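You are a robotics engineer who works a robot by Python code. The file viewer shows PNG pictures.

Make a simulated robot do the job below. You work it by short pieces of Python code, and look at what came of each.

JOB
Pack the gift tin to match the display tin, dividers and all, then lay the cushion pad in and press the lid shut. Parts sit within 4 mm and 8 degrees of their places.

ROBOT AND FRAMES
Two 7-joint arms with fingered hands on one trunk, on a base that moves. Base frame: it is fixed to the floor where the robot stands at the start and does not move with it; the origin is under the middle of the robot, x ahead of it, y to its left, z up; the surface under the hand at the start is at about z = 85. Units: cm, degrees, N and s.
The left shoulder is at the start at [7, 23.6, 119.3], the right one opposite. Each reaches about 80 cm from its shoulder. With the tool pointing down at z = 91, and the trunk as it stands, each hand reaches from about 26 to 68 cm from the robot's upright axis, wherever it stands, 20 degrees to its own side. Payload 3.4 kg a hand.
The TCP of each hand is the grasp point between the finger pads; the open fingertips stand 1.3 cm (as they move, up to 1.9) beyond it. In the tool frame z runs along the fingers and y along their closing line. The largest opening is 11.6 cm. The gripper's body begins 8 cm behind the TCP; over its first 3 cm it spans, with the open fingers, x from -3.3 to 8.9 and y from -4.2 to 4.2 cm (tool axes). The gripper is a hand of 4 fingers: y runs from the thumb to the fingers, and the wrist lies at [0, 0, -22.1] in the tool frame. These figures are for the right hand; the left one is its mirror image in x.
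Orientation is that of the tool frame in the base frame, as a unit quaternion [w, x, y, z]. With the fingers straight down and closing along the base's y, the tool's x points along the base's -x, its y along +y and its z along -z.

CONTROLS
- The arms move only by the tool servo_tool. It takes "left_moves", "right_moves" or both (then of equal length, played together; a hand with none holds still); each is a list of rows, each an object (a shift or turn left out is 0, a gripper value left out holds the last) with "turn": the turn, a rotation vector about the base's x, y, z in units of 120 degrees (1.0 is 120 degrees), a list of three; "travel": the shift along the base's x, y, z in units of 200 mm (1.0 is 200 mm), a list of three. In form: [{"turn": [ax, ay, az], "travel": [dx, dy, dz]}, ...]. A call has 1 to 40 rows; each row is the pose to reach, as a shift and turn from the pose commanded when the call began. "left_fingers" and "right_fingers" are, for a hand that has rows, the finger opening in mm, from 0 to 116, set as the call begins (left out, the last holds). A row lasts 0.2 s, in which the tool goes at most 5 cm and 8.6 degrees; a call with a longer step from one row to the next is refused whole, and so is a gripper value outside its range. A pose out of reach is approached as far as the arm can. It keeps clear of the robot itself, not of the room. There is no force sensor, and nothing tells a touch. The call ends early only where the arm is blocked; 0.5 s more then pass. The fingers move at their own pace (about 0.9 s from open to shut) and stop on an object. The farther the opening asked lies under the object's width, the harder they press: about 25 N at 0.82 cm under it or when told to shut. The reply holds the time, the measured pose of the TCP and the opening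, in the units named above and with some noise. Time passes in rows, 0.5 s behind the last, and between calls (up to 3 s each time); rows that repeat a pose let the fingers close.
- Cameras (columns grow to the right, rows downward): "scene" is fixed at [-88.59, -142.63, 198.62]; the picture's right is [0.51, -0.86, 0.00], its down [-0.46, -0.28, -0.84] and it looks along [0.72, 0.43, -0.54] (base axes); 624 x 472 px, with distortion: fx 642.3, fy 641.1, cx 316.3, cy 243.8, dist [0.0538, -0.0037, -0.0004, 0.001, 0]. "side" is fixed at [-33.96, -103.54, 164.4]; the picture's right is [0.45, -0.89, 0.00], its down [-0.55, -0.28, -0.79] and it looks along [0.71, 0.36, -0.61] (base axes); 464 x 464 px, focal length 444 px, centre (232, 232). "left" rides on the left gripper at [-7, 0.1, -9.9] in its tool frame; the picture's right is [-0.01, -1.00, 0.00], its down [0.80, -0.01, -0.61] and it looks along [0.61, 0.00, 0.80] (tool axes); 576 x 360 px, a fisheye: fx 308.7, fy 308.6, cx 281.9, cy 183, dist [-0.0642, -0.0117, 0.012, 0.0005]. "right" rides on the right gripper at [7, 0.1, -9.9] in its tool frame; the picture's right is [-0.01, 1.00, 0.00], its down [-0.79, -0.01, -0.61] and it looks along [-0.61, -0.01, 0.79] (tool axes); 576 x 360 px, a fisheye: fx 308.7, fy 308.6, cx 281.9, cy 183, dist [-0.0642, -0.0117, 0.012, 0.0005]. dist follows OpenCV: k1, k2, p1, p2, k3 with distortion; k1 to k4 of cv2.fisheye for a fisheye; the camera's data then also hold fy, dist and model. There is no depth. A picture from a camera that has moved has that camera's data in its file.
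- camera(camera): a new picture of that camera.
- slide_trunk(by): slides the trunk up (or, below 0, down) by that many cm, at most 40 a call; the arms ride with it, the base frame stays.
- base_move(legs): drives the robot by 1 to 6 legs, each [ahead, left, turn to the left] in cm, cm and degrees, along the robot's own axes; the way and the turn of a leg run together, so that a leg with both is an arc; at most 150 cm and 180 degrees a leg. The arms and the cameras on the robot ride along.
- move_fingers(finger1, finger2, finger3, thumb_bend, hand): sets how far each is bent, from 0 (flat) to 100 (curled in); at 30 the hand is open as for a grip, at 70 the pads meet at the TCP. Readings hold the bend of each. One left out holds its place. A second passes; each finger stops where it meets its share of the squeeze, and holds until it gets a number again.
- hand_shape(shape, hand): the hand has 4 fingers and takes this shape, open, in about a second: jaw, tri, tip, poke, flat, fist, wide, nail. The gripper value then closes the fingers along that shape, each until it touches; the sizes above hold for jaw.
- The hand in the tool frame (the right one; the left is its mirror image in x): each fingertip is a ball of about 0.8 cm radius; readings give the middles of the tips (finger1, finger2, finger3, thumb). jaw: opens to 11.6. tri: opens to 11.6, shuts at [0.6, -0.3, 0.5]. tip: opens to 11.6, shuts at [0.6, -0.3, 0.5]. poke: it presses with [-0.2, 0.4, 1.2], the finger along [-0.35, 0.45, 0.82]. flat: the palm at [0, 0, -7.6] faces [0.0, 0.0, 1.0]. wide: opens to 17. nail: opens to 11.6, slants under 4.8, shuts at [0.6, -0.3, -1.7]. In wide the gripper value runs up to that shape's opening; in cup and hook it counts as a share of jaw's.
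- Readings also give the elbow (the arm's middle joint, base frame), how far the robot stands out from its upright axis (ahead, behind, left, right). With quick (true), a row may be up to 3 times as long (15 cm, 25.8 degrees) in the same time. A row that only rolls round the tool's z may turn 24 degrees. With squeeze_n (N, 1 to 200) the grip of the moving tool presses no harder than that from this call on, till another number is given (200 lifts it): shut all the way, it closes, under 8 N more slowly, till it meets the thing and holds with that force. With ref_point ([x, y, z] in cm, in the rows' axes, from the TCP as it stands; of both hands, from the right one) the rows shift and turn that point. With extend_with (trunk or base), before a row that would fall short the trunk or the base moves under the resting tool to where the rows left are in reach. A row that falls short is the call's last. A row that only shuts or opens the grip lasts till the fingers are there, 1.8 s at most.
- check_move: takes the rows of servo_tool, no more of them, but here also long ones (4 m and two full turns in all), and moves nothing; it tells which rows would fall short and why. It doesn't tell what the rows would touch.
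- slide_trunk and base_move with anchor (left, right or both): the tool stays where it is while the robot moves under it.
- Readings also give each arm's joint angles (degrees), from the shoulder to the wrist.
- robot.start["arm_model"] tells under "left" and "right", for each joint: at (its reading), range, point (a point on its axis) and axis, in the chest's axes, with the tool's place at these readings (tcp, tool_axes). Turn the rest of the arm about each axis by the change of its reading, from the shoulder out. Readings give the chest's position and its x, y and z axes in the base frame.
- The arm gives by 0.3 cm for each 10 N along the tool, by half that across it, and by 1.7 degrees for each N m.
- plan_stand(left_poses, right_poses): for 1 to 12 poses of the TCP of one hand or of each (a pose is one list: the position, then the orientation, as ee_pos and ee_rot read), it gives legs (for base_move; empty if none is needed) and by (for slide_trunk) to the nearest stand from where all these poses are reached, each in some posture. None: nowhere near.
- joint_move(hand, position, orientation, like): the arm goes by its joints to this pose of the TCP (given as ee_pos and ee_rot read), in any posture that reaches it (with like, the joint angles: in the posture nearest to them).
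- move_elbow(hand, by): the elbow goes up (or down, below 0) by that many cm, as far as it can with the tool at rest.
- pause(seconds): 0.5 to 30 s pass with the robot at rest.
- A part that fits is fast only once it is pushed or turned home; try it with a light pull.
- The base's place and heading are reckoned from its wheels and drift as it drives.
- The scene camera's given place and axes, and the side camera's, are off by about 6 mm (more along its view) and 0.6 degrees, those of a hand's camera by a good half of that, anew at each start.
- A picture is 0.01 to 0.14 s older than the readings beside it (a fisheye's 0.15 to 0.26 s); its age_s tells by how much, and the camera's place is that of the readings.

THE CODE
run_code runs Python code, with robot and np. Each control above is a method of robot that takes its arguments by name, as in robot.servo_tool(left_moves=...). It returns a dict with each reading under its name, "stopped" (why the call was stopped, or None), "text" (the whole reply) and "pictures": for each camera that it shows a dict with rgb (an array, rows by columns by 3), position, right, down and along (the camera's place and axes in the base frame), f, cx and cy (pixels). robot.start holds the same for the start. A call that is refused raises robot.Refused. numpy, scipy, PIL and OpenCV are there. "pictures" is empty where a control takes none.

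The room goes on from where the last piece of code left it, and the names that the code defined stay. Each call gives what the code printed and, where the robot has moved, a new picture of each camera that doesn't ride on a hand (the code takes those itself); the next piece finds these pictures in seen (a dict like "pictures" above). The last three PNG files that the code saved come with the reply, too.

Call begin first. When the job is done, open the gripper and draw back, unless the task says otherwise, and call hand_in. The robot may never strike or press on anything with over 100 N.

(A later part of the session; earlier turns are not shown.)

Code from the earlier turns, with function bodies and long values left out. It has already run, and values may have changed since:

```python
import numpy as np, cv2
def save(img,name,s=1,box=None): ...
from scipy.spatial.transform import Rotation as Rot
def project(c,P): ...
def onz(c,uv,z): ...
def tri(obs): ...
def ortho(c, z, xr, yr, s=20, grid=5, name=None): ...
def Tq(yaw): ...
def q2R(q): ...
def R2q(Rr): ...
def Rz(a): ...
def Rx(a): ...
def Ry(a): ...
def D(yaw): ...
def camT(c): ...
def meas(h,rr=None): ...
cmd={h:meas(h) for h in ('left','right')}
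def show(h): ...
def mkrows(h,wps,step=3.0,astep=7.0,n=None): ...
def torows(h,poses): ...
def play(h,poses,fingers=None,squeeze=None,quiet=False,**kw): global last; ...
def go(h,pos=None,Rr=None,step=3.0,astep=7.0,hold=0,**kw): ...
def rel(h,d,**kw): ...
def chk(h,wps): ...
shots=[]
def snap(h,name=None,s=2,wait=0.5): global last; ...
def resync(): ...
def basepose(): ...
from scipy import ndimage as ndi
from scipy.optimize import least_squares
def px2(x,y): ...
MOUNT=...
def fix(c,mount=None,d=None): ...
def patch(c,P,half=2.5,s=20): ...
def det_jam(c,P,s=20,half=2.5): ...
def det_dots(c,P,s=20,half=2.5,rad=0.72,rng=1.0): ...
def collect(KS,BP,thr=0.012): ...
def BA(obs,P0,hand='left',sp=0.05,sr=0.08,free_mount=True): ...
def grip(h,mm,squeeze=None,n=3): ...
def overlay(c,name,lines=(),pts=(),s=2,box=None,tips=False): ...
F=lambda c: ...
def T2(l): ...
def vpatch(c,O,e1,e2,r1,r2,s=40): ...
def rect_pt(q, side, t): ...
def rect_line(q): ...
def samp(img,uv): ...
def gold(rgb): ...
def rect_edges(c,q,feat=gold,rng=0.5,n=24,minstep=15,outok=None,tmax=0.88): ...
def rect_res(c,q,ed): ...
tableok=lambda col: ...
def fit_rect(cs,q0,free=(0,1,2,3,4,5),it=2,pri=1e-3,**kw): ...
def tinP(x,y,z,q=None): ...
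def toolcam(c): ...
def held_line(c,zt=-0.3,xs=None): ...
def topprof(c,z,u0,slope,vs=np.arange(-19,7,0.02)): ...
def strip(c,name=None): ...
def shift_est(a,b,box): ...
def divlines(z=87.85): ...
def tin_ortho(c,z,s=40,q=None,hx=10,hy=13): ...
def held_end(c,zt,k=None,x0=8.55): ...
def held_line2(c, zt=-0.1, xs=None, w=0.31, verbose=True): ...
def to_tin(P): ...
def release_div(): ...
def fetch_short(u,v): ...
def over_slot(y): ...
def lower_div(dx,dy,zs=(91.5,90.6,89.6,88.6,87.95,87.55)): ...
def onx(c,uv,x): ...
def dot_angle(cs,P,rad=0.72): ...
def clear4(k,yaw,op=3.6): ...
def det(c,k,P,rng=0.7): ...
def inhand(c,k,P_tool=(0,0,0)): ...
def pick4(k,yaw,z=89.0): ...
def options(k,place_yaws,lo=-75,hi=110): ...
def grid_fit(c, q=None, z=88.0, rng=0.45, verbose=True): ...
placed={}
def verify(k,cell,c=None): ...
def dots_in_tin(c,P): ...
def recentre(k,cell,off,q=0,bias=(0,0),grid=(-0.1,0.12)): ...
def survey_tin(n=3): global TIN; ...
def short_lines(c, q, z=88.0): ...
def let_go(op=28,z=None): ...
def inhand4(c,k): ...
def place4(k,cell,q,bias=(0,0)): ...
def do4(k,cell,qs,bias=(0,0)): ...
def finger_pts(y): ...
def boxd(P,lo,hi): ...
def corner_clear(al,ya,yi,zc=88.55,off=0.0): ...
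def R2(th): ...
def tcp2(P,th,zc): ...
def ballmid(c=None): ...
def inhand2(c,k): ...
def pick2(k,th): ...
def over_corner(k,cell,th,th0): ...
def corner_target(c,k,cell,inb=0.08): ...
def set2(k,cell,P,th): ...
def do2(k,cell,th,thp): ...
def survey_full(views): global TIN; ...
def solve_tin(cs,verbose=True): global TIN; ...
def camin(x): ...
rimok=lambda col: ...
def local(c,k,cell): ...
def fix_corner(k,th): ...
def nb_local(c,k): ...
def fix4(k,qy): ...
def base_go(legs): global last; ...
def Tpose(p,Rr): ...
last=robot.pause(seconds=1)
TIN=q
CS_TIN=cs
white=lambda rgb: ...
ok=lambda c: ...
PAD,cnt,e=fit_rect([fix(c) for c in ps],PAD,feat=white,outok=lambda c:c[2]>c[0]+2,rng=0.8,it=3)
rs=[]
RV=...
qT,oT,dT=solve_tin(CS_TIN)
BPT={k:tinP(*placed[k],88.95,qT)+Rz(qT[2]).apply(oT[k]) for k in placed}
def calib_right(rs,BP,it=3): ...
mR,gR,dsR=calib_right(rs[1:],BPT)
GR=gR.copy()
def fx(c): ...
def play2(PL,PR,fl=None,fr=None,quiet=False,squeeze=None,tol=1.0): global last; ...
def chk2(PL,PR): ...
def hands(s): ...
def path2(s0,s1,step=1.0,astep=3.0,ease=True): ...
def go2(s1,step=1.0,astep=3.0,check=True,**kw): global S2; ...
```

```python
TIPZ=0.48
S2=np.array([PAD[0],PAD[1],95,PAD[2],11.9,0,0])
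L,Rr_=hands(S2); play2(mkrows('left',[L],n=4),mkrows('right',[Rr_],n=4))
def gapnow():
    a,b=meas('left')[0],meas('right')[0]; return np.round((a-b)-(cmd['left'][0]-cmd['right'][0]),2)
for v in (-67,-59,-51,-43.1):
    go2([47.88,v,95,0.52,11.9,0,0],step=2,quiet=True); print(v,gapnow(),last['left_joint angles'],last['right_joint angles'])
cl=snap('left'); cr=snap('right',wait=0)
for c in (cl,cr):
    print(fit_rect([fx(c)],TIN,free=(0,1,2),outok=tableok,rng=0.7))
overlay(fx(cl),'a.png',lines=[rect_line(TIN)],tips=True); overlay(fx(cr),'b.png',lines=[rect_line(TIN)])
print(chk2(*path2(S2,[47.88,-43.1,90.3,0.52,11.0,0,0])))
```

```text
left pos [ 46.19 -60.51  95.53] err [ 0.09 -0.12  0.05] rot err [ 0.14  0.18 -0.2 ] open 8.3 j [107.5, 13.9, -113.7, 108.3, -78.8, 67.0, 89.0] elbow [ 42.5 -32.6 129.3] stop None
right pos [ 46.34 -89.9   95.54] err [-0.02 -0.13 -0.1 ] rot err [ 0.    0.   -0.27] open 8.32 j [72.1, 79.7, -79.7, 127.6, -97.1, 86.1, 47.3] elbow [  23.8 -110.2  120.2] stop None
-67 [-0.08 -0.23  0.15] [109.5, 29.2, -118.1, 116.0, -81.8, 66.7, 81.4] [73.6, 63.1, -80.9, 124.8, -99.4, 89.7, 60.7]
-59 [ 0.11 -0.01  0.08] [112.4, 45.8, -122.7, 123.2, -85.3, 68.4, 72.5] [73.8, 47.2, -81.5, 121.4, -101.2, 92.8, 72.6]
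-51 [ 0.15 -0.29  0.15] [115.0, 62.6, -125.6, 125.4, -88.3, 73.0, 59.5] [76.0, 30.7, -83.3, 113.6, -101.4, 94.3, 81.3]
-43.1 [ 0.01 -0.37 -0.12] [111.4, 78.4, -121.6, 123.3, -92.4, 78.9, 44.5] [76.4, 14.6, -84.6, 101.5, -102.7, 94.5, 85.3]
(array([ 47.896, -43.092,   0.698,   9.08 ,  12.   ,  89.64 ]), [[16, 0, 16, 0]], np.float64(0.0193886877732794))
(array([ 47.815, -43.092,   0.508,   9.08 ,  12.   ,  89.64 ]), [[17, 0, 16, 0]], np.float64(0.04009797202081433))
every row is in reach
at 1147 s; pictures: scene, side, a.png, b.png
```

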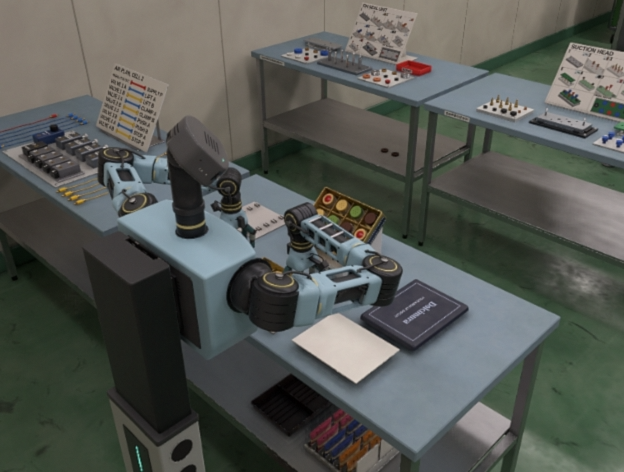

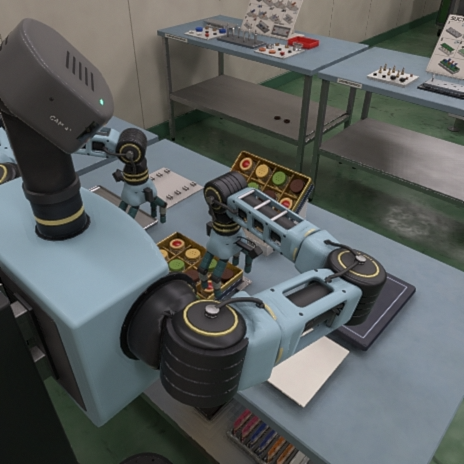

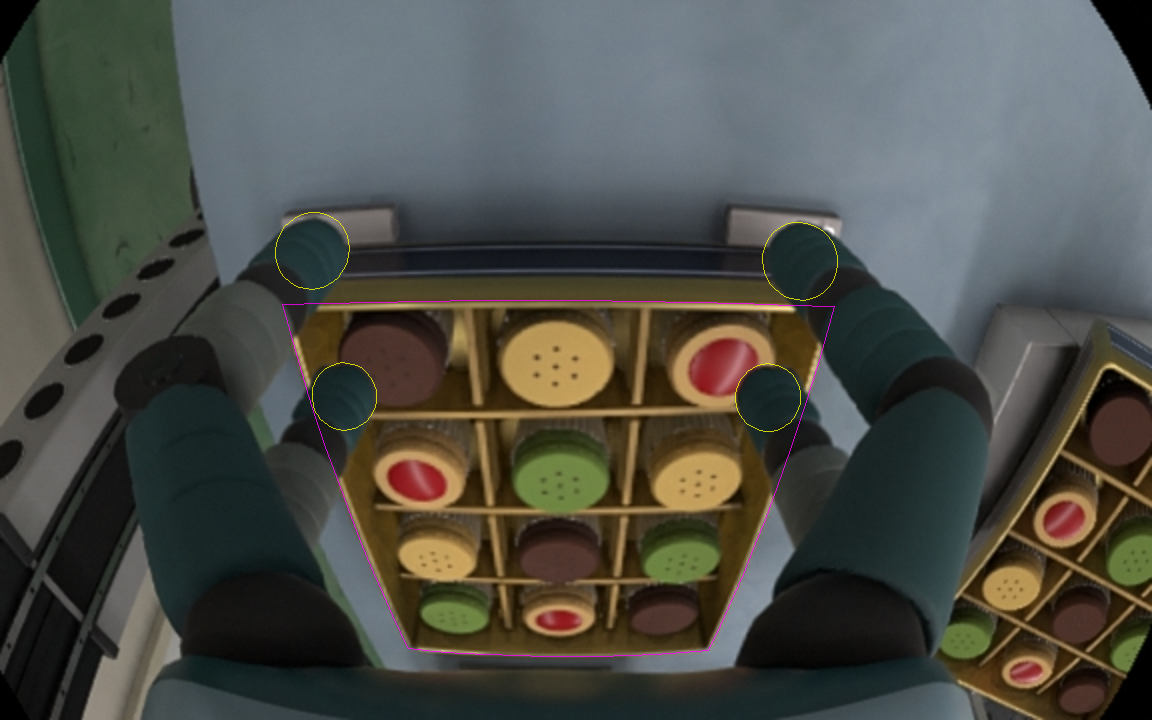

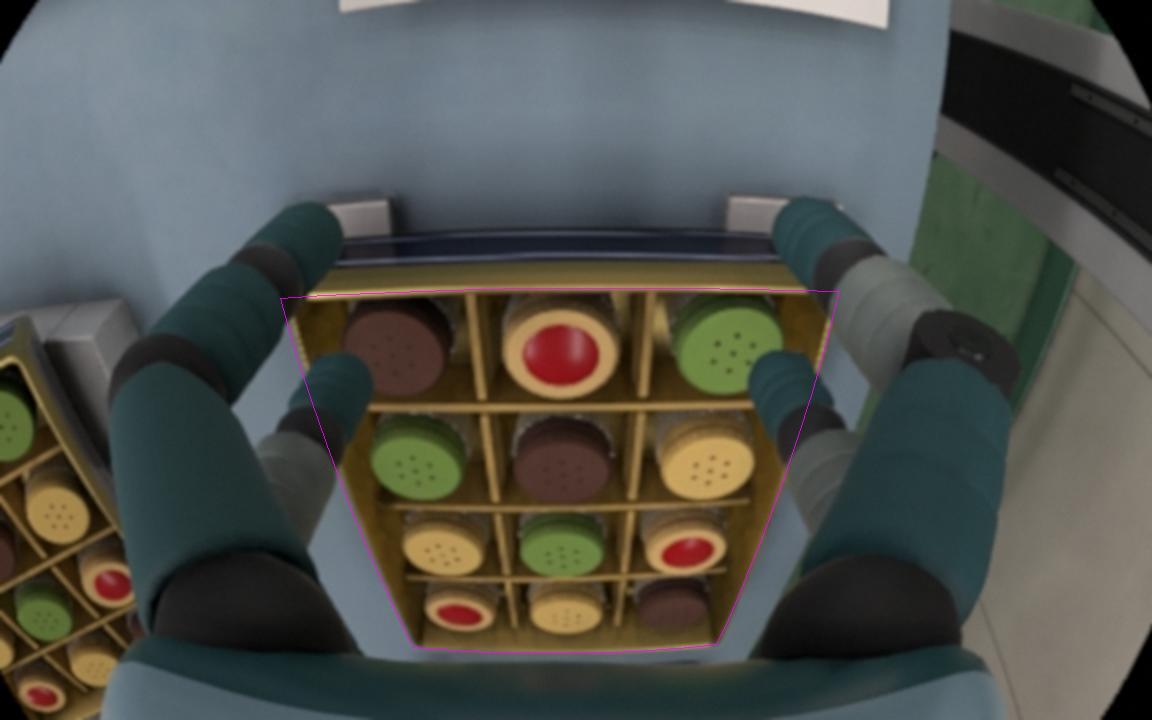

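```python
go2([PAD[0],PAD[1],95,PAD[2],11.9,0,0],step=2.5,quiet=True)
go2([PAD[0],PAD[1],87.55,PAD[2],11.9,0,0],step=1.5)
cl=snap('left'); cr=snap('right',wait=0)
for c in (cl,cr):
    print(fit_rect([fx(c)],PAD,free=(0,1,2),feat=white,outok=lambda c:c[2]>c[0]-2,rng=0.7))
overlay(fx(cl),'a.png',lines=[rect_line(PAD)],tips=True); overlay(fx(cr),'b.png',lines=[rect_line(PAD)])
print(last['left_fingertips'],last['right_fingertips'])
```

```text
left pos [ 46.08 -60.65  88.04] err [-0.03 -0.26  0.01] rot err [ 0.14  0.18 -0.2 ] open 8.3 j [94.8, 12.8, -115.6, 104.3, -91.4, 65.2, 91.2] elbow [ 43.2 -33.1 123.2] stop None
right pos [ 46.34 -89.86  88.19] err [-0.02 -0.09 -0.  ] rot err [ 0.    0.   -0.27] open 8.32 j [63.5, 76.5, -84.3, 123.1, -106.5, 76.7, 47.7] elbow [  24.5 -109.5  118.1] stop None
(array([ 46.727, -75.069,   0.673,   8.383,  11.27 ,  87.631]), [[0, 23, 8, 0]], np.float64(0.012035067476288575))
(array([ 46.483, -75.146,   0.503,   8.383,  11.27 ,  87.631]), [[14, 0, 14, 23]], np.float64(0.22719193751635114))
[[-1.89, 4.98, 0.54], [1.93, 5.0, 0.46], [1.95, -5.05, 0.51], [-1.74, -5.0, 0.42]] [[1.95, 5.08, 0.49], [-1.88, 5.01, 0.56], [-1.83, -4.99, 0.54], [1.89, -5.02, 0.38]]
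at 1155 s; pictures: scene, side, a.png, b.png
```

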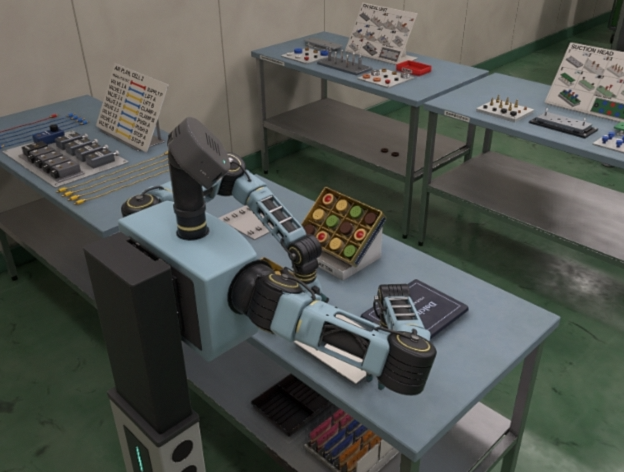

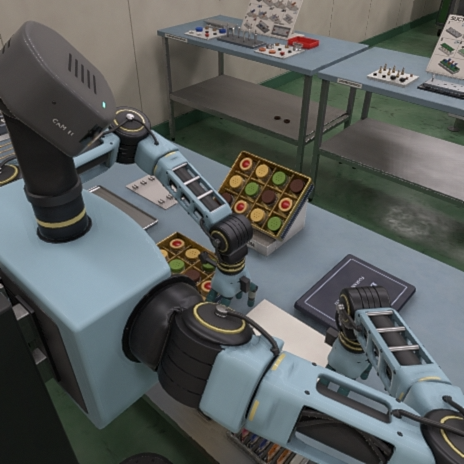

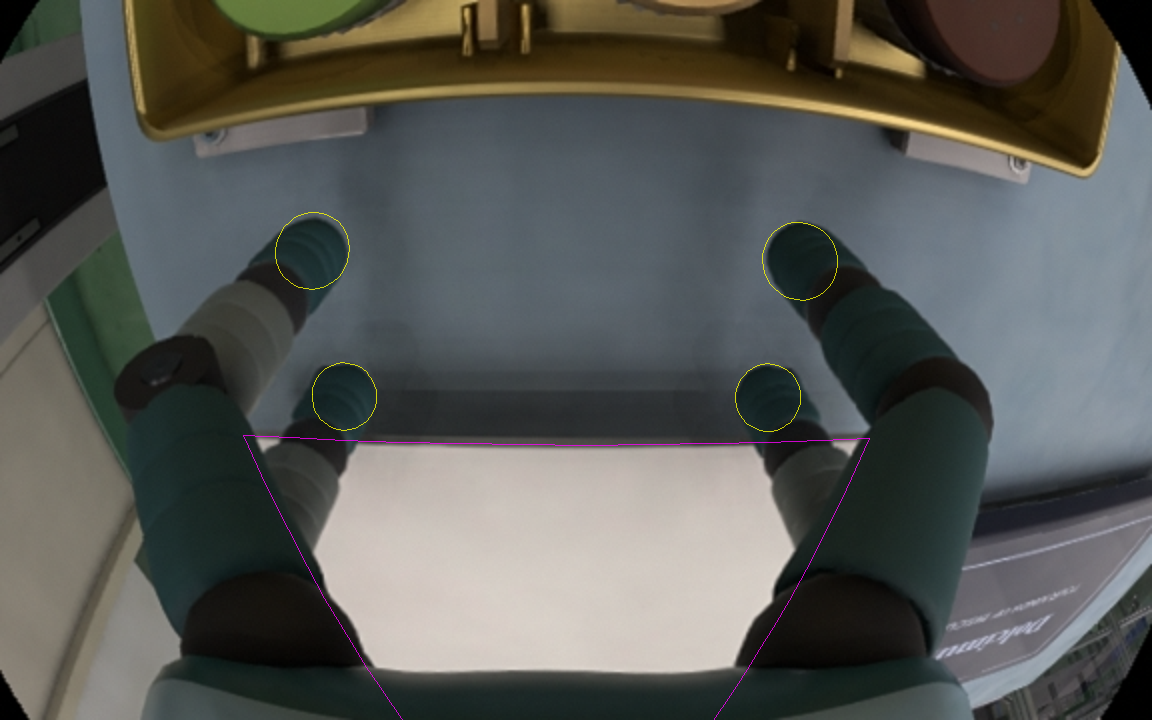

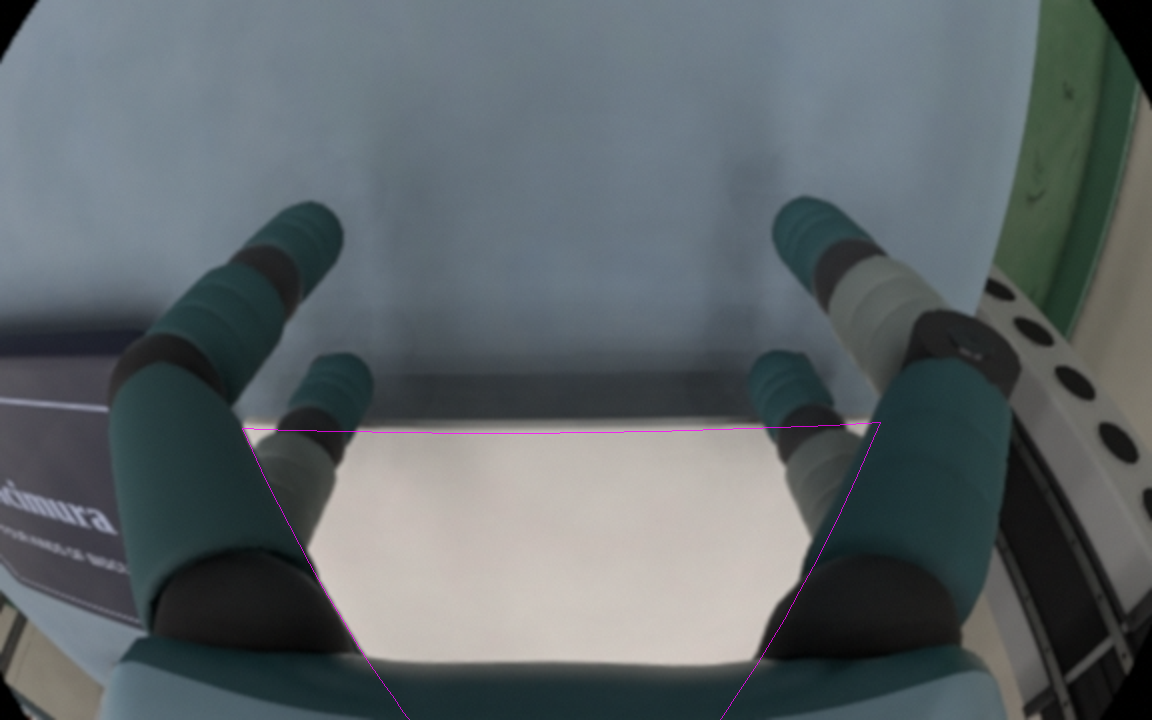

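```python
def edge_in_tool(c,zt,xr=(1.5,5.0),ys=np.linspace(-3,3,13),feat=white,sign=1):
    # pad end edge in the tool frame at tool height zt; returns inward distance and slope
    tc=toolcam(c); sg=1 if c['hand']=='left' else -1; img=ndi.spline_filter(feat(c['rgb'])); xs=np.arange(*xr,0.01); out=[]
    for y in ys:
        P=np.array([[sg*xs,np.full_like(xs,y+d),np.full_like(xs,zt)] for d in(-0.2,0,0.2)]).transpose(2,0,1)
        pr=samp(img,project(tc,P)).mean(1); g=sign*ndi.gaussian_filter1d(pr,3,order=1); out.append(xs[np.argmax(g)])
    k=np.polyfit(ys,out,1); return round(k[1],3),round(np.degrees(k[0]),2)
for g in (11.6,11.4,11.25,11.1,10.95):
    go2([PAD[0],PAD[1],87.47,PAD[2],g,0,0],step=0.1,check=False,quiet=True)
    cl=snap('left'); cr=snap('right',wait=0)
    print(g,'gap err',gapnow(),'edge L',edge_in_tool(cl,0.35),'R',edge_in_tool(cr,0.35),np.array(last['left_fingertips'])[1:3].ravel(),np.array(last['right_fingertips'])[1:3].ravel())
show('left');show('right')
overlay(fx(cl),'a.png',lines=[rect_line(PAD)]); overlay(fx(cr),'b.png',lines=[rect_line(PAD)])
```

```text
11.6 gap err [ 0.02 -0.08  0.12] edge L (np.float64(3.128), np.float64(-0.08)) R (np.float64(2.628), np.float64(-0.88)) [ 1.93  5.    0.46  1.95 -5.05  0.51] [-1.88  5.01  0.56 -1.83 -4.99  0.54]
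11.4 gap err [ 0.05 -0.23  0.18] edge L (np.float64(2.849), np.float64(-0.02)) R (np.float64(2.412), np.float64(-0.17)) [ 1.93  5.    0.46  1.95 -5.05  0.51] [-1.88  5.01  0.56 -1.83 -4.99  0.54]
11.25 gap err [-0.03 -0.11 -0.06] edge L (np.float64(2.725), np.float64(-0.13)) R (np.float64(2.328), np.float64(2.05)) [ 1.93  5.    0.46  1.95 -5.05  0.51] [-1.88  5.01  0.56 -1.83 -4.99  0.54]
11.1 gap err [-0.07  0.14  0.09] edge L (np.float64(2.637), np.float64(-0.01)) R (np.float64(2.235), np.float64(-0.62)) [ 1.93  5.    0.46  1.95 -5.05  0.51] [-1.88  5.01  0.56 -1.83 -4.99  0.54]
10.95 gap err [ 0.09  0.1  -0.02] edge L (np.float64(2.558), np.float64(-0.3)) R (np.float64(2.172), np.float64(2.1)) [ 1.93  5.    0.46  1.95 -5.05  0.51] [-1.88  5.01  0.56 -1.83 -4.99  0.54]
left pos [ 46.24 -61.35  87.97] err [ 0.13 -0.01  0.02] rot err [ 0.3  0.2 -0.2] open 8.29 j [94.3, 11.1, -115.2, 102.7, -91.1, 65.6, 91.3] elbow [ 43.4 -33.8 122.8] stop None
right pos [ 46.39 -88.93  88.15] err [ 0.04 -0.11  0.04] rot err [-0.07 -0.09 -0.27] open 8.31 j [63.3, 75.3, -84.2, 123.5, -107.2, 77.2, 49.4] elbow [  25.3 -109.4  118.3] stop None
at 1162 s; pictures: scene, side, a.png, b.png
```

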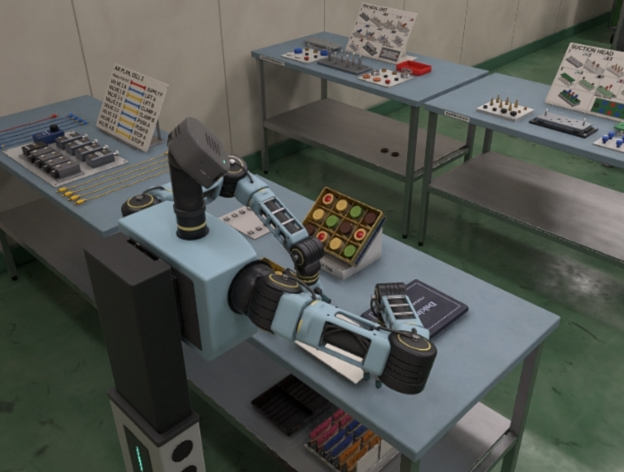

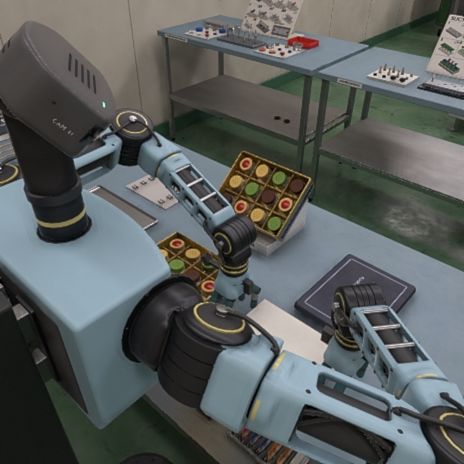

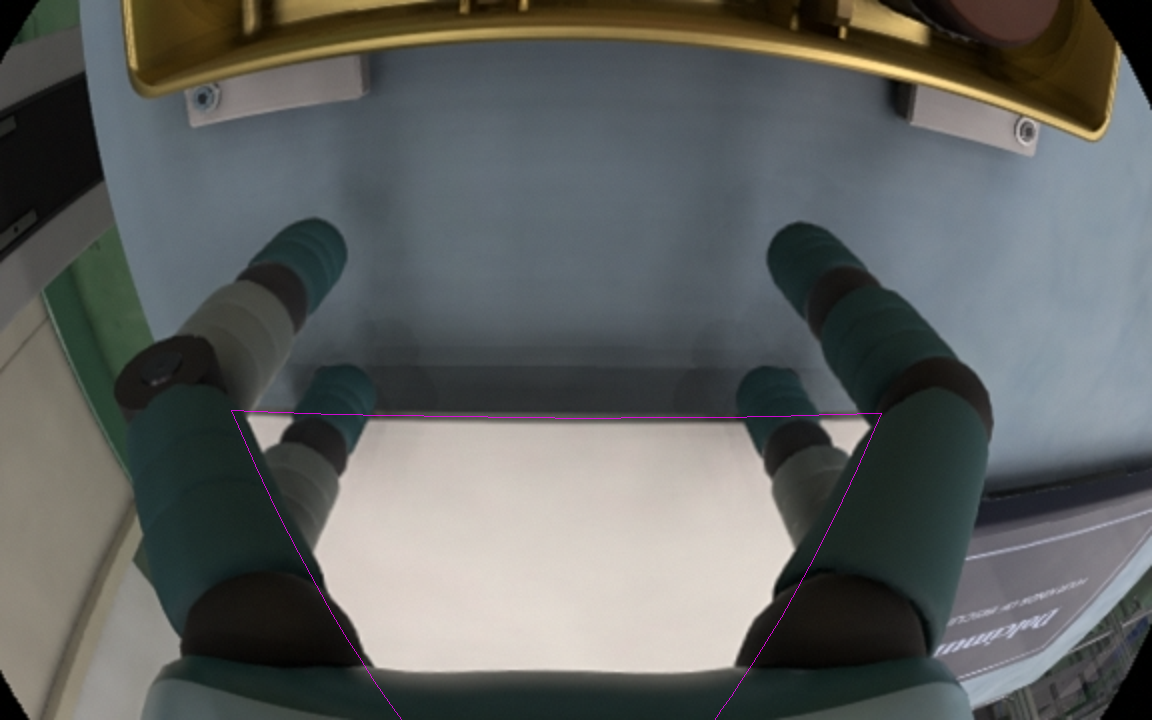

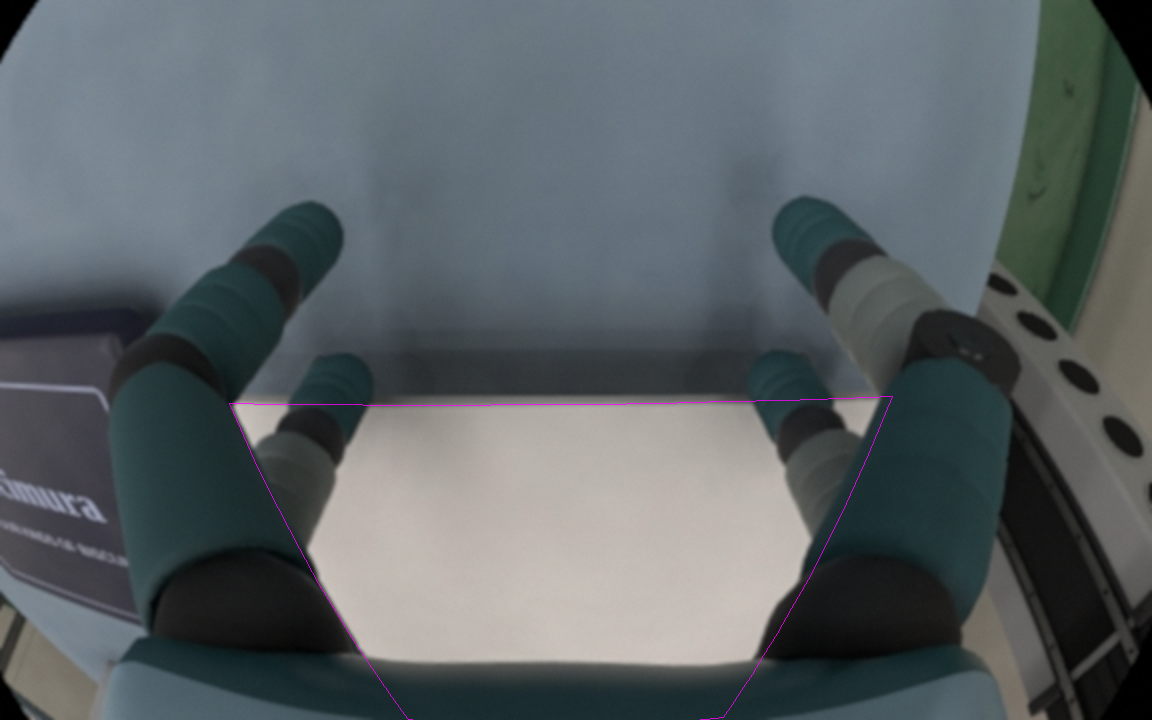

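```python
go2([PAD[0],PAD[1],88.7,PAD[2],10.95,0,0],step=0.3,check=False)
for i in range(2):
    cl=snap('left',wait=1.5); cr=snap('right',wait=0)
    print('edge L',edge_in_tool(cl,0.35),'R',edge_in_tool(cr,0.35))
save(cl['rgb'],'a.png',2); save(cr['rgb'],'b.png',2)
```

```text
left pos [ 46.16 -61.49  89.09] err [ 0.04 -0.15 -0.09] rot err [ 0.46  0.23 -0.27] open 8.3 j [95.5, 11.6, -114.2, 103.7, -90.0, 66.6, 91.3] elbow [ 43.3 -33.5 123.7] stop None
right pos [ 46.37 -89.01  89.27] err [ 0.02 -0.19 -0.07] rot err [-0.23 -0.11 -0.11] open 8.39 j [64.2, 76.0, -83.1, 124.5, -105.8, 78.8, 49.4] elbow [  24.6 -109.4  118.4] stop None
edge L (np.float64(2.414), np.float64(-1.61)) R (np.float64(2.109), np.float64(0.18))
edge L (np.float64(2.491), np.float64(-0.76)) R (np.float64(2.059), np.float64(-1.06))
at 1167 s; pictures: scene, side, a.png, b.png
```

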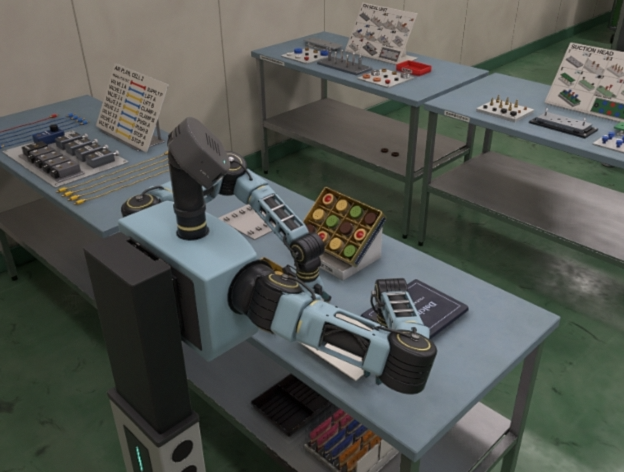

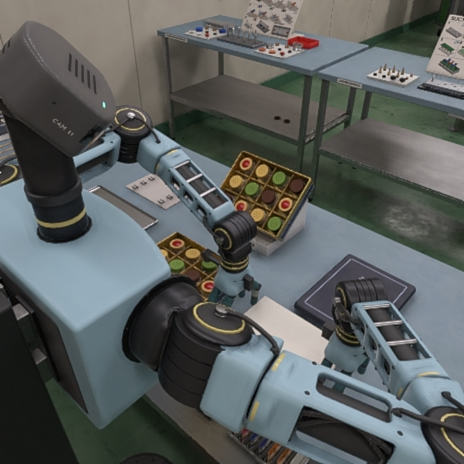

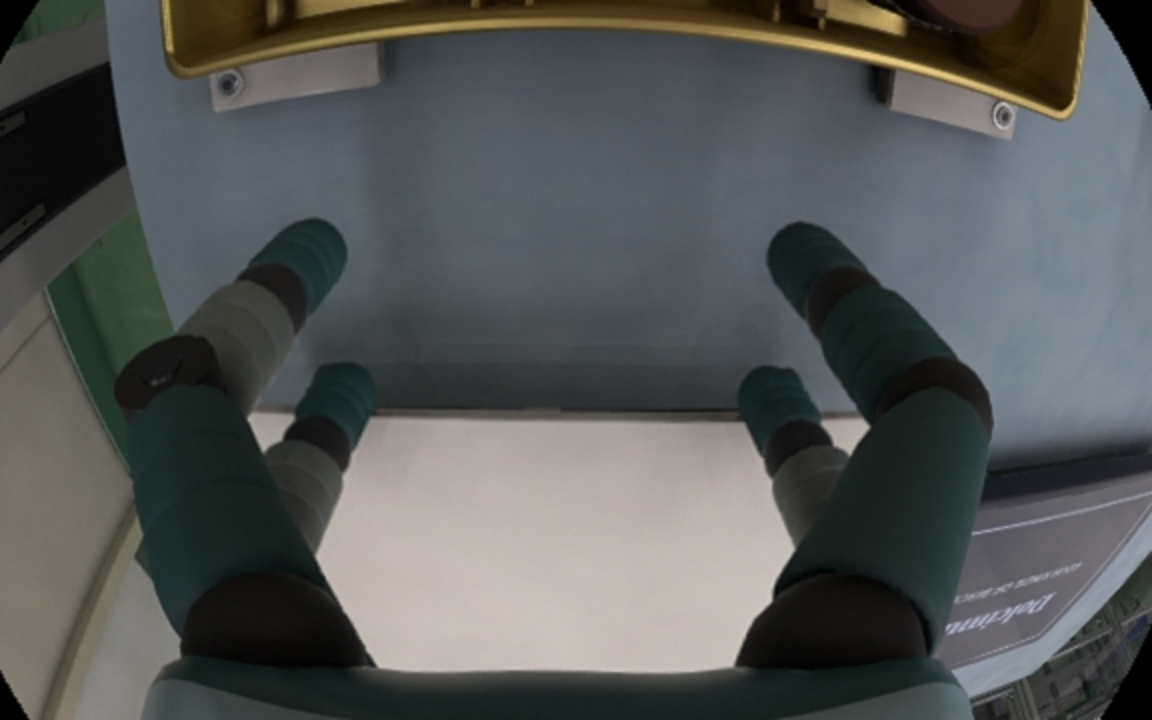

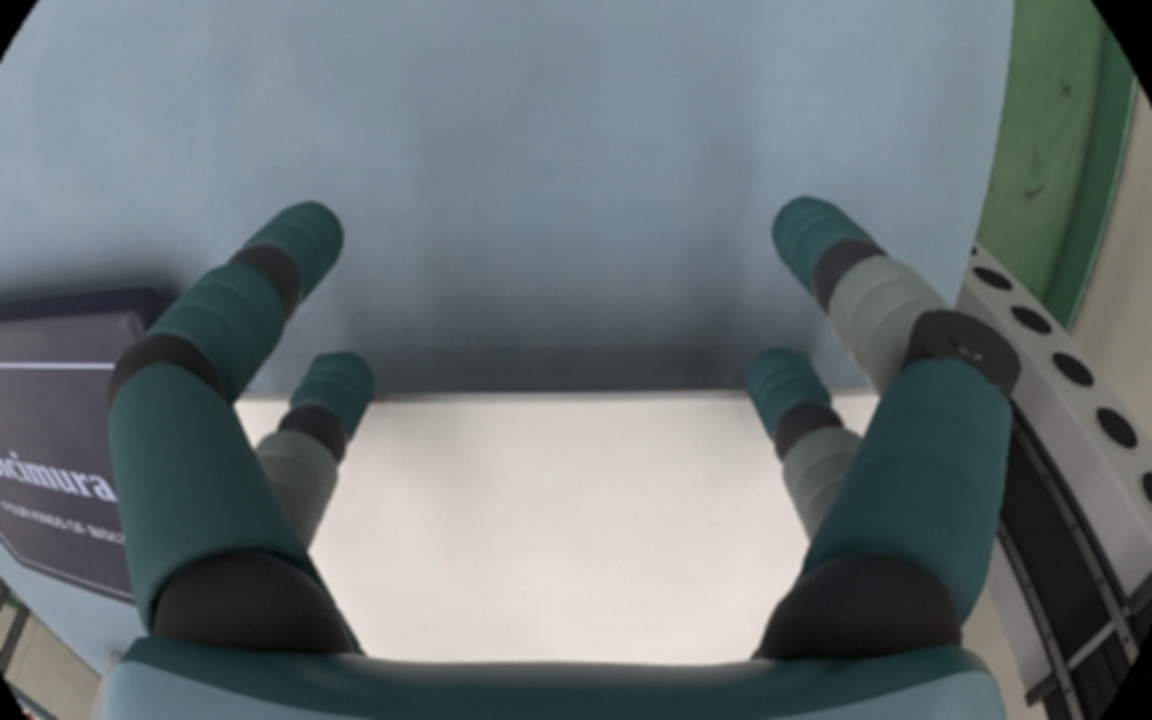

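```python
def erow(c,cols=(200,240,280,320,350),r=(185,225)):
    out=[]
    for x in cols:
        pr=c['rgb'][r[0]:r[1],x-8:x+8,0].astype(float).mean(1); hi=pr[-8:].mean(); lo=pr[:6].mean(); th=lo+0.7*(hi-lo)
        i=np.where(pr<th)[0].max(); out.append(r[0]+i+(th-pr[i])/(pr[i+1]-pr[i]))
    return np.round(out,1)
for c in shots[-10:]: print(c['hand'],erow(c))
for i in range(2):
    cl=snap('left',wait=1.5); cr=snap('right',wait=0); print(erow(cl),erow(cr))
save(cl['rgb'],'a.png',4,box=(110,160,450,260)); save(cr['rgb'],'b.png',4,box=(110,160,450,260))
```

```text
left [212.9 213.5 214.1 214.1 213.9]
right [205.9 203.7 203.6 203.9 203.8]
left [211.6 212.3 212.7 212.7 212.5]
right [204.7 203.4 203.  202.8 202.2]
left [210.1 210.9 211.5 211.7 211.6]
right [203.4 201.9 201.4 201.5 201.1]
left [209.6 210.2 210.8 211.4 211.5]
right [203.1 200.4 200.1 200.5 200.4]
left [208.8 209.7 210.2 210.7 211.2]
right [202.1 200.1 199.7 199.2 198.7]
[209.3 209.8 210.2 210.4 210.4] [203.  200.5 200.  200.2 200.3]
[208.9 209.6 210.2 210.9 211.2] [201.9 199.4 199.4 199.3 198.7]
at 1170 s; pictures: scene, side, a.png, b.png
```

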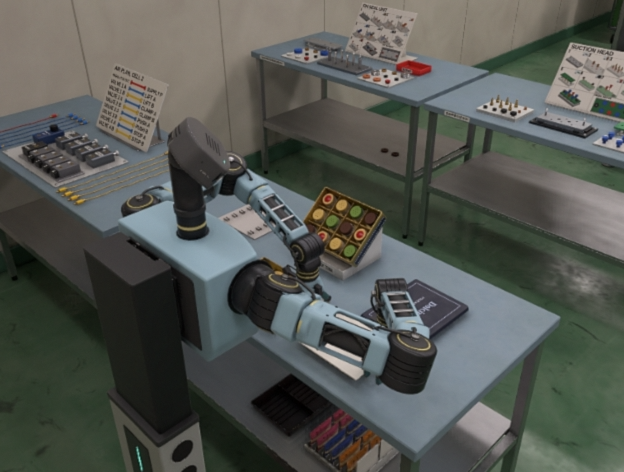

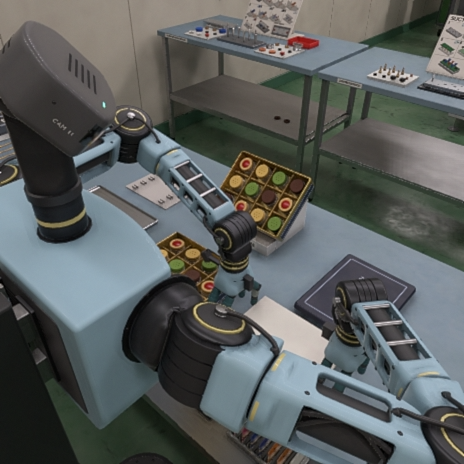

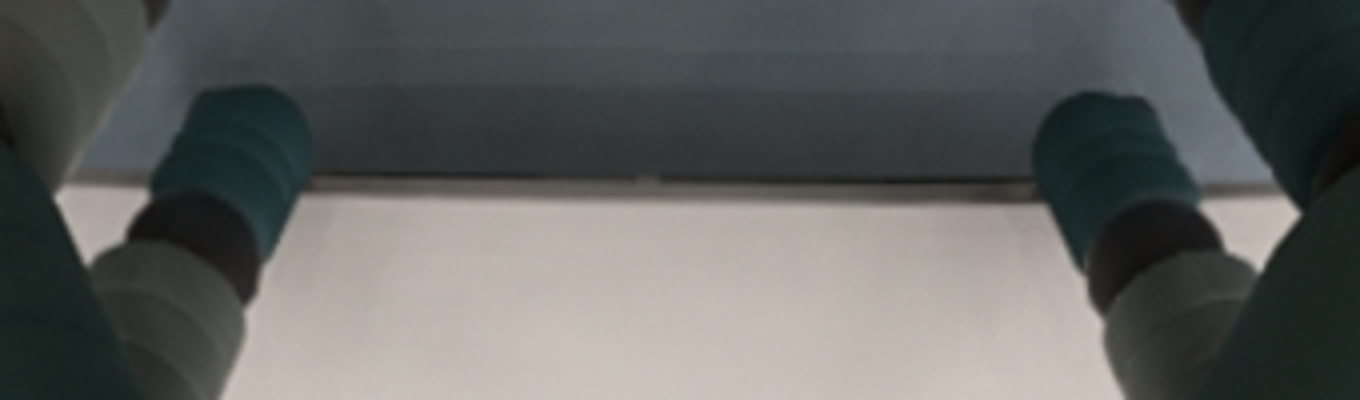

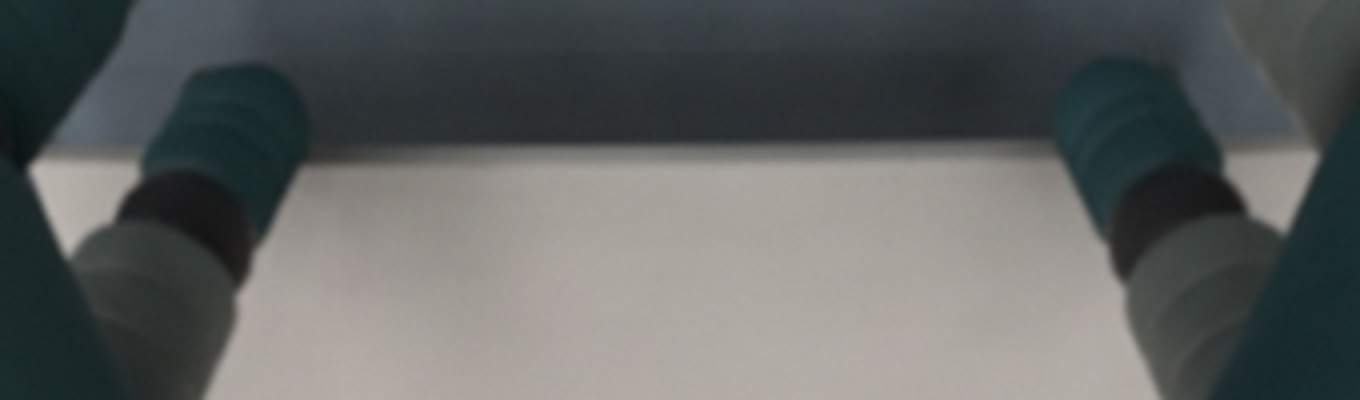

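```python
go2([PAD[0],PAD[1],91.8,PAD[2],10.95,0,0],step=0.6,check=False,quiet=True)
cl=snap('left',wait=0.5); cr=snap('right',wait=0); e1,e2=erow(cl),erow(cr); print(e1,e2)
assert abs(e1[2]-210.2)<3 and abs(e2[2]-199.7)<3
go2([47.88,-43.1,91.8,0.52,10.95,0,0],step=1.2)
cl=snap('left',wait=0.5); cr=snap('right',wait=0); print(erow(cl),erow(cr))
overlay(fx(cl),'a.png',lines=[rect_line(TIN)]); overlay(fx(cr),'b.png',lines=[rect_line(TIN)])
```

```text
[210.1 210.8 211.4 211.8 212. ] [217.5 201.7 201.1 200.5 200.6]
left pos [ 47.78 -29.47  92.2 ] err [ 0.03 -0.02 -0.08] rot err [-0.02  0.16 -0.06] open 8.27 j [107.1, 75.7, -123.1, 122.3, -95.5, 74.0, 46.6] elbow [ 25.3 -10.4 123.3] stop None
right pos [ 47.96 -56.87  92.43] err [ 0.    0.06 -0.01] rot err [-0.27  0.21 -0.22] open 8.41 j [72.8, 12.5, -86.1, 98.5, -106.6, 92.7, 84.7] elbow [ 42.4 -86.8 114.2] stop None
[209.8 210.6 210.5 210.7 210.6] [199.5 192.5 191.6 191.6 191.5]
at 1182 s; pictures: scene, side, a.png, b.png
```

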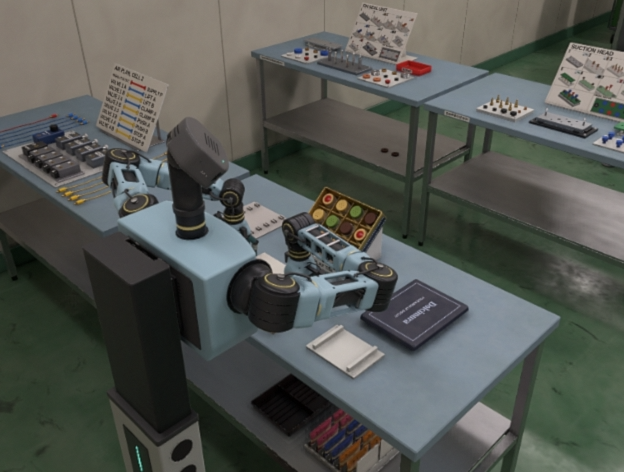

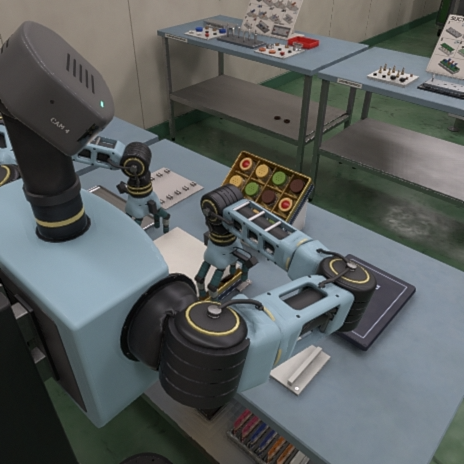

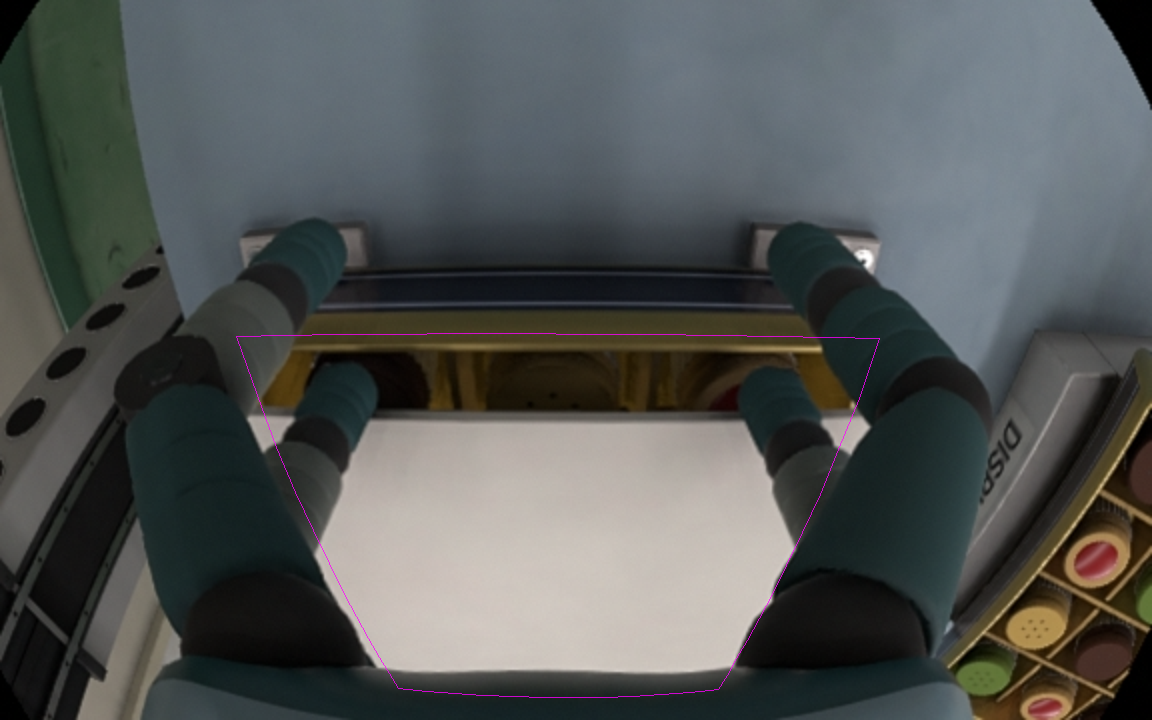

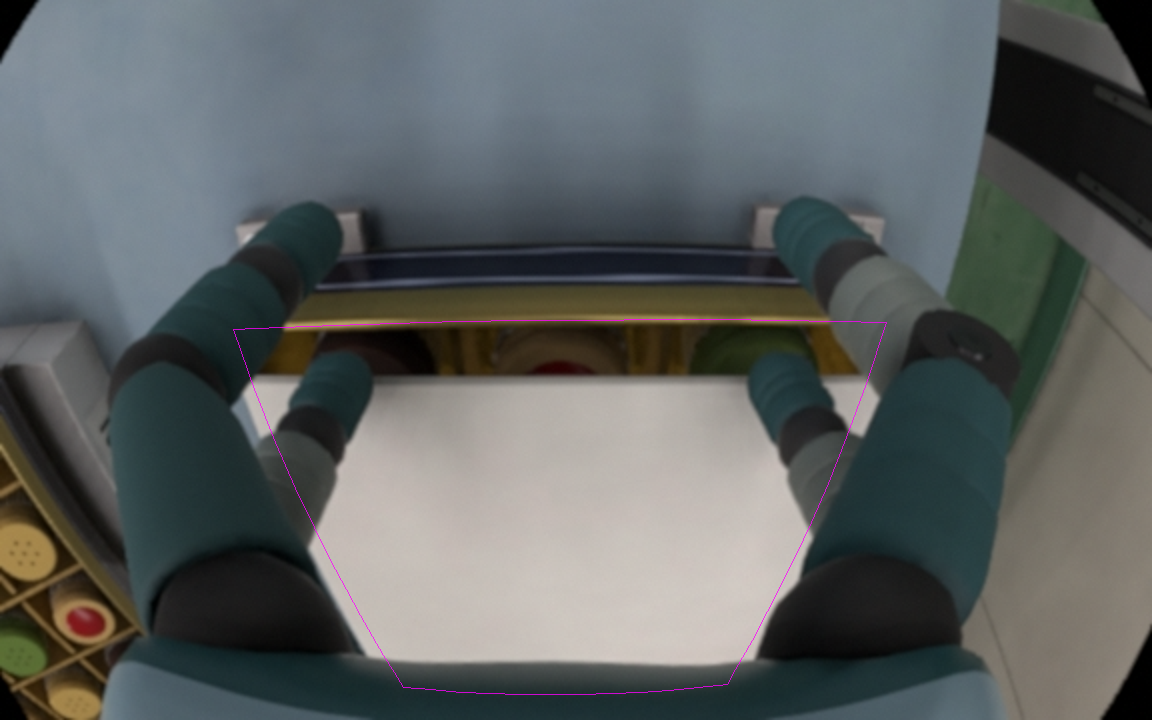

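```python
def prof(c,x=285,r=(110,225)):
    return c['rgb'][r[0]:r[1],x-12:x+12].astype(float).mean(1).round().astype(int)
for c in (cl,cr):
    p=prof(c); print(c['hand'],[(110+i,int(a[0])) for i,a in enumerate(p) if 155<=110+i<=215])
    tc=toolcam(c)
    for row in range(158,216,6):
        print(row,[round(float(abs(0)+onz(tc,np.array([285.,row]),z)[0]),2) for z in (0.35,1.0,2.68)],end='; ')
    print()
save(cl['rgb'],'a.png',4,box=(110,100,450,260)); save(cr['rgb'],'b.png',4,box=(110,100,450,260))
```

```text
left [(155, 41), (156, 53), (157, 58), (158, 58), (159, 59), (160, 59), (161, 60), (162, 62), (163, 64), (164, 67), (165, 69), (166, 70), (167, 71), (168, 71), (169, 72), (170, 72), (171, 79), (172, 89), (173, 89), (174, 73), (175, 50), (176, 29), (177, 24), (178, 26), (179, 30), (180, 32), (181, 35), (182, 36), (183, 35), (184, 36), (185, 38), (186, 38), (187, 40), (188, 40), (189, 39), (190, 39), (191, 38), (192, 37), (193, 36), (194, 34), (195, 33), (196, 30), (197, 27), (198, 27), (199, 27), (200, 28), (201, 27), (202, 24), (203, 23), (204, 25), (205, 42), (206, 74), (207, 94), (208, 93), (209, 98), (210, 121), (211, 152), (212, 176), (213, 180), (214, 180), (215, 179)]
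158 [-0.34, 0.07, 1.15]; 164 [-0.05, 0.38, 1.5]; 170 [0.25, 0.7, 1.87]; 176 [0.56, 1.03, 2.25]; 182 [0.87, 1.36, 2.63]; 188 [1.2, 1.71, 3.03]; 194 [1.53, 2.07, 3.44]; 200 [1.88, 2.43, 3.86]; 206 [2.24, 2.81, 4.3]; 212 [2.61, 3.21, 4.76]; 
right [(155, 91), (156, 94), (157, 109), (158, 123), (159, 116), (160, 94), (161, 71), (162, 54), (163, 41), (164, 33), (165, 33), (166, 36), (167, 38), (168, 41), (169, 44), (170, 47), (171, 50), (172, 54), (173, 58), (174, 61), (175, 61), (176, 61), (177, 61), (178, 61), (179, 60), (180, 55), (181, 50), (182, 46), (183, 44), (184, 42), (185, 40), (186, 44), (187, 67), (188, 99), (189, 121), (190, 131), (191, 144), (192, 161), (193, 174), (194, 179), (195, 180), (196, 181), (197, 181), (198, 181), (199, 182), (200, 182), (201, 182), (202, 183), (203, 183), (204, 183), (205, 183), (206, 183), (207, 183), (208, 183), (209, 183), (210, 183), (211, 183), (212, 183), (213, 184), (214, 184), (215, 184)]
158 [-0.07, -0.49, -1.57]; 164 [-0.36, -0.8, -1.92]; 170 [-0.66, -1.11, -2.28]; 176 [-0.97, -1.44, -2.66]; 182 [-1.28, -1.77, -3.04]; 188 [-1.6, -2.12, -3.44]; 194 [-1.94, -2.47, -3.85]; 200 [-2.28, -2.84, -4.27]; 206 [-2.64, -3.22, -4.71]; 212 [-3.01, -3.61, -5.16];
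at 1182 s; pictures: a.png, b.png
```

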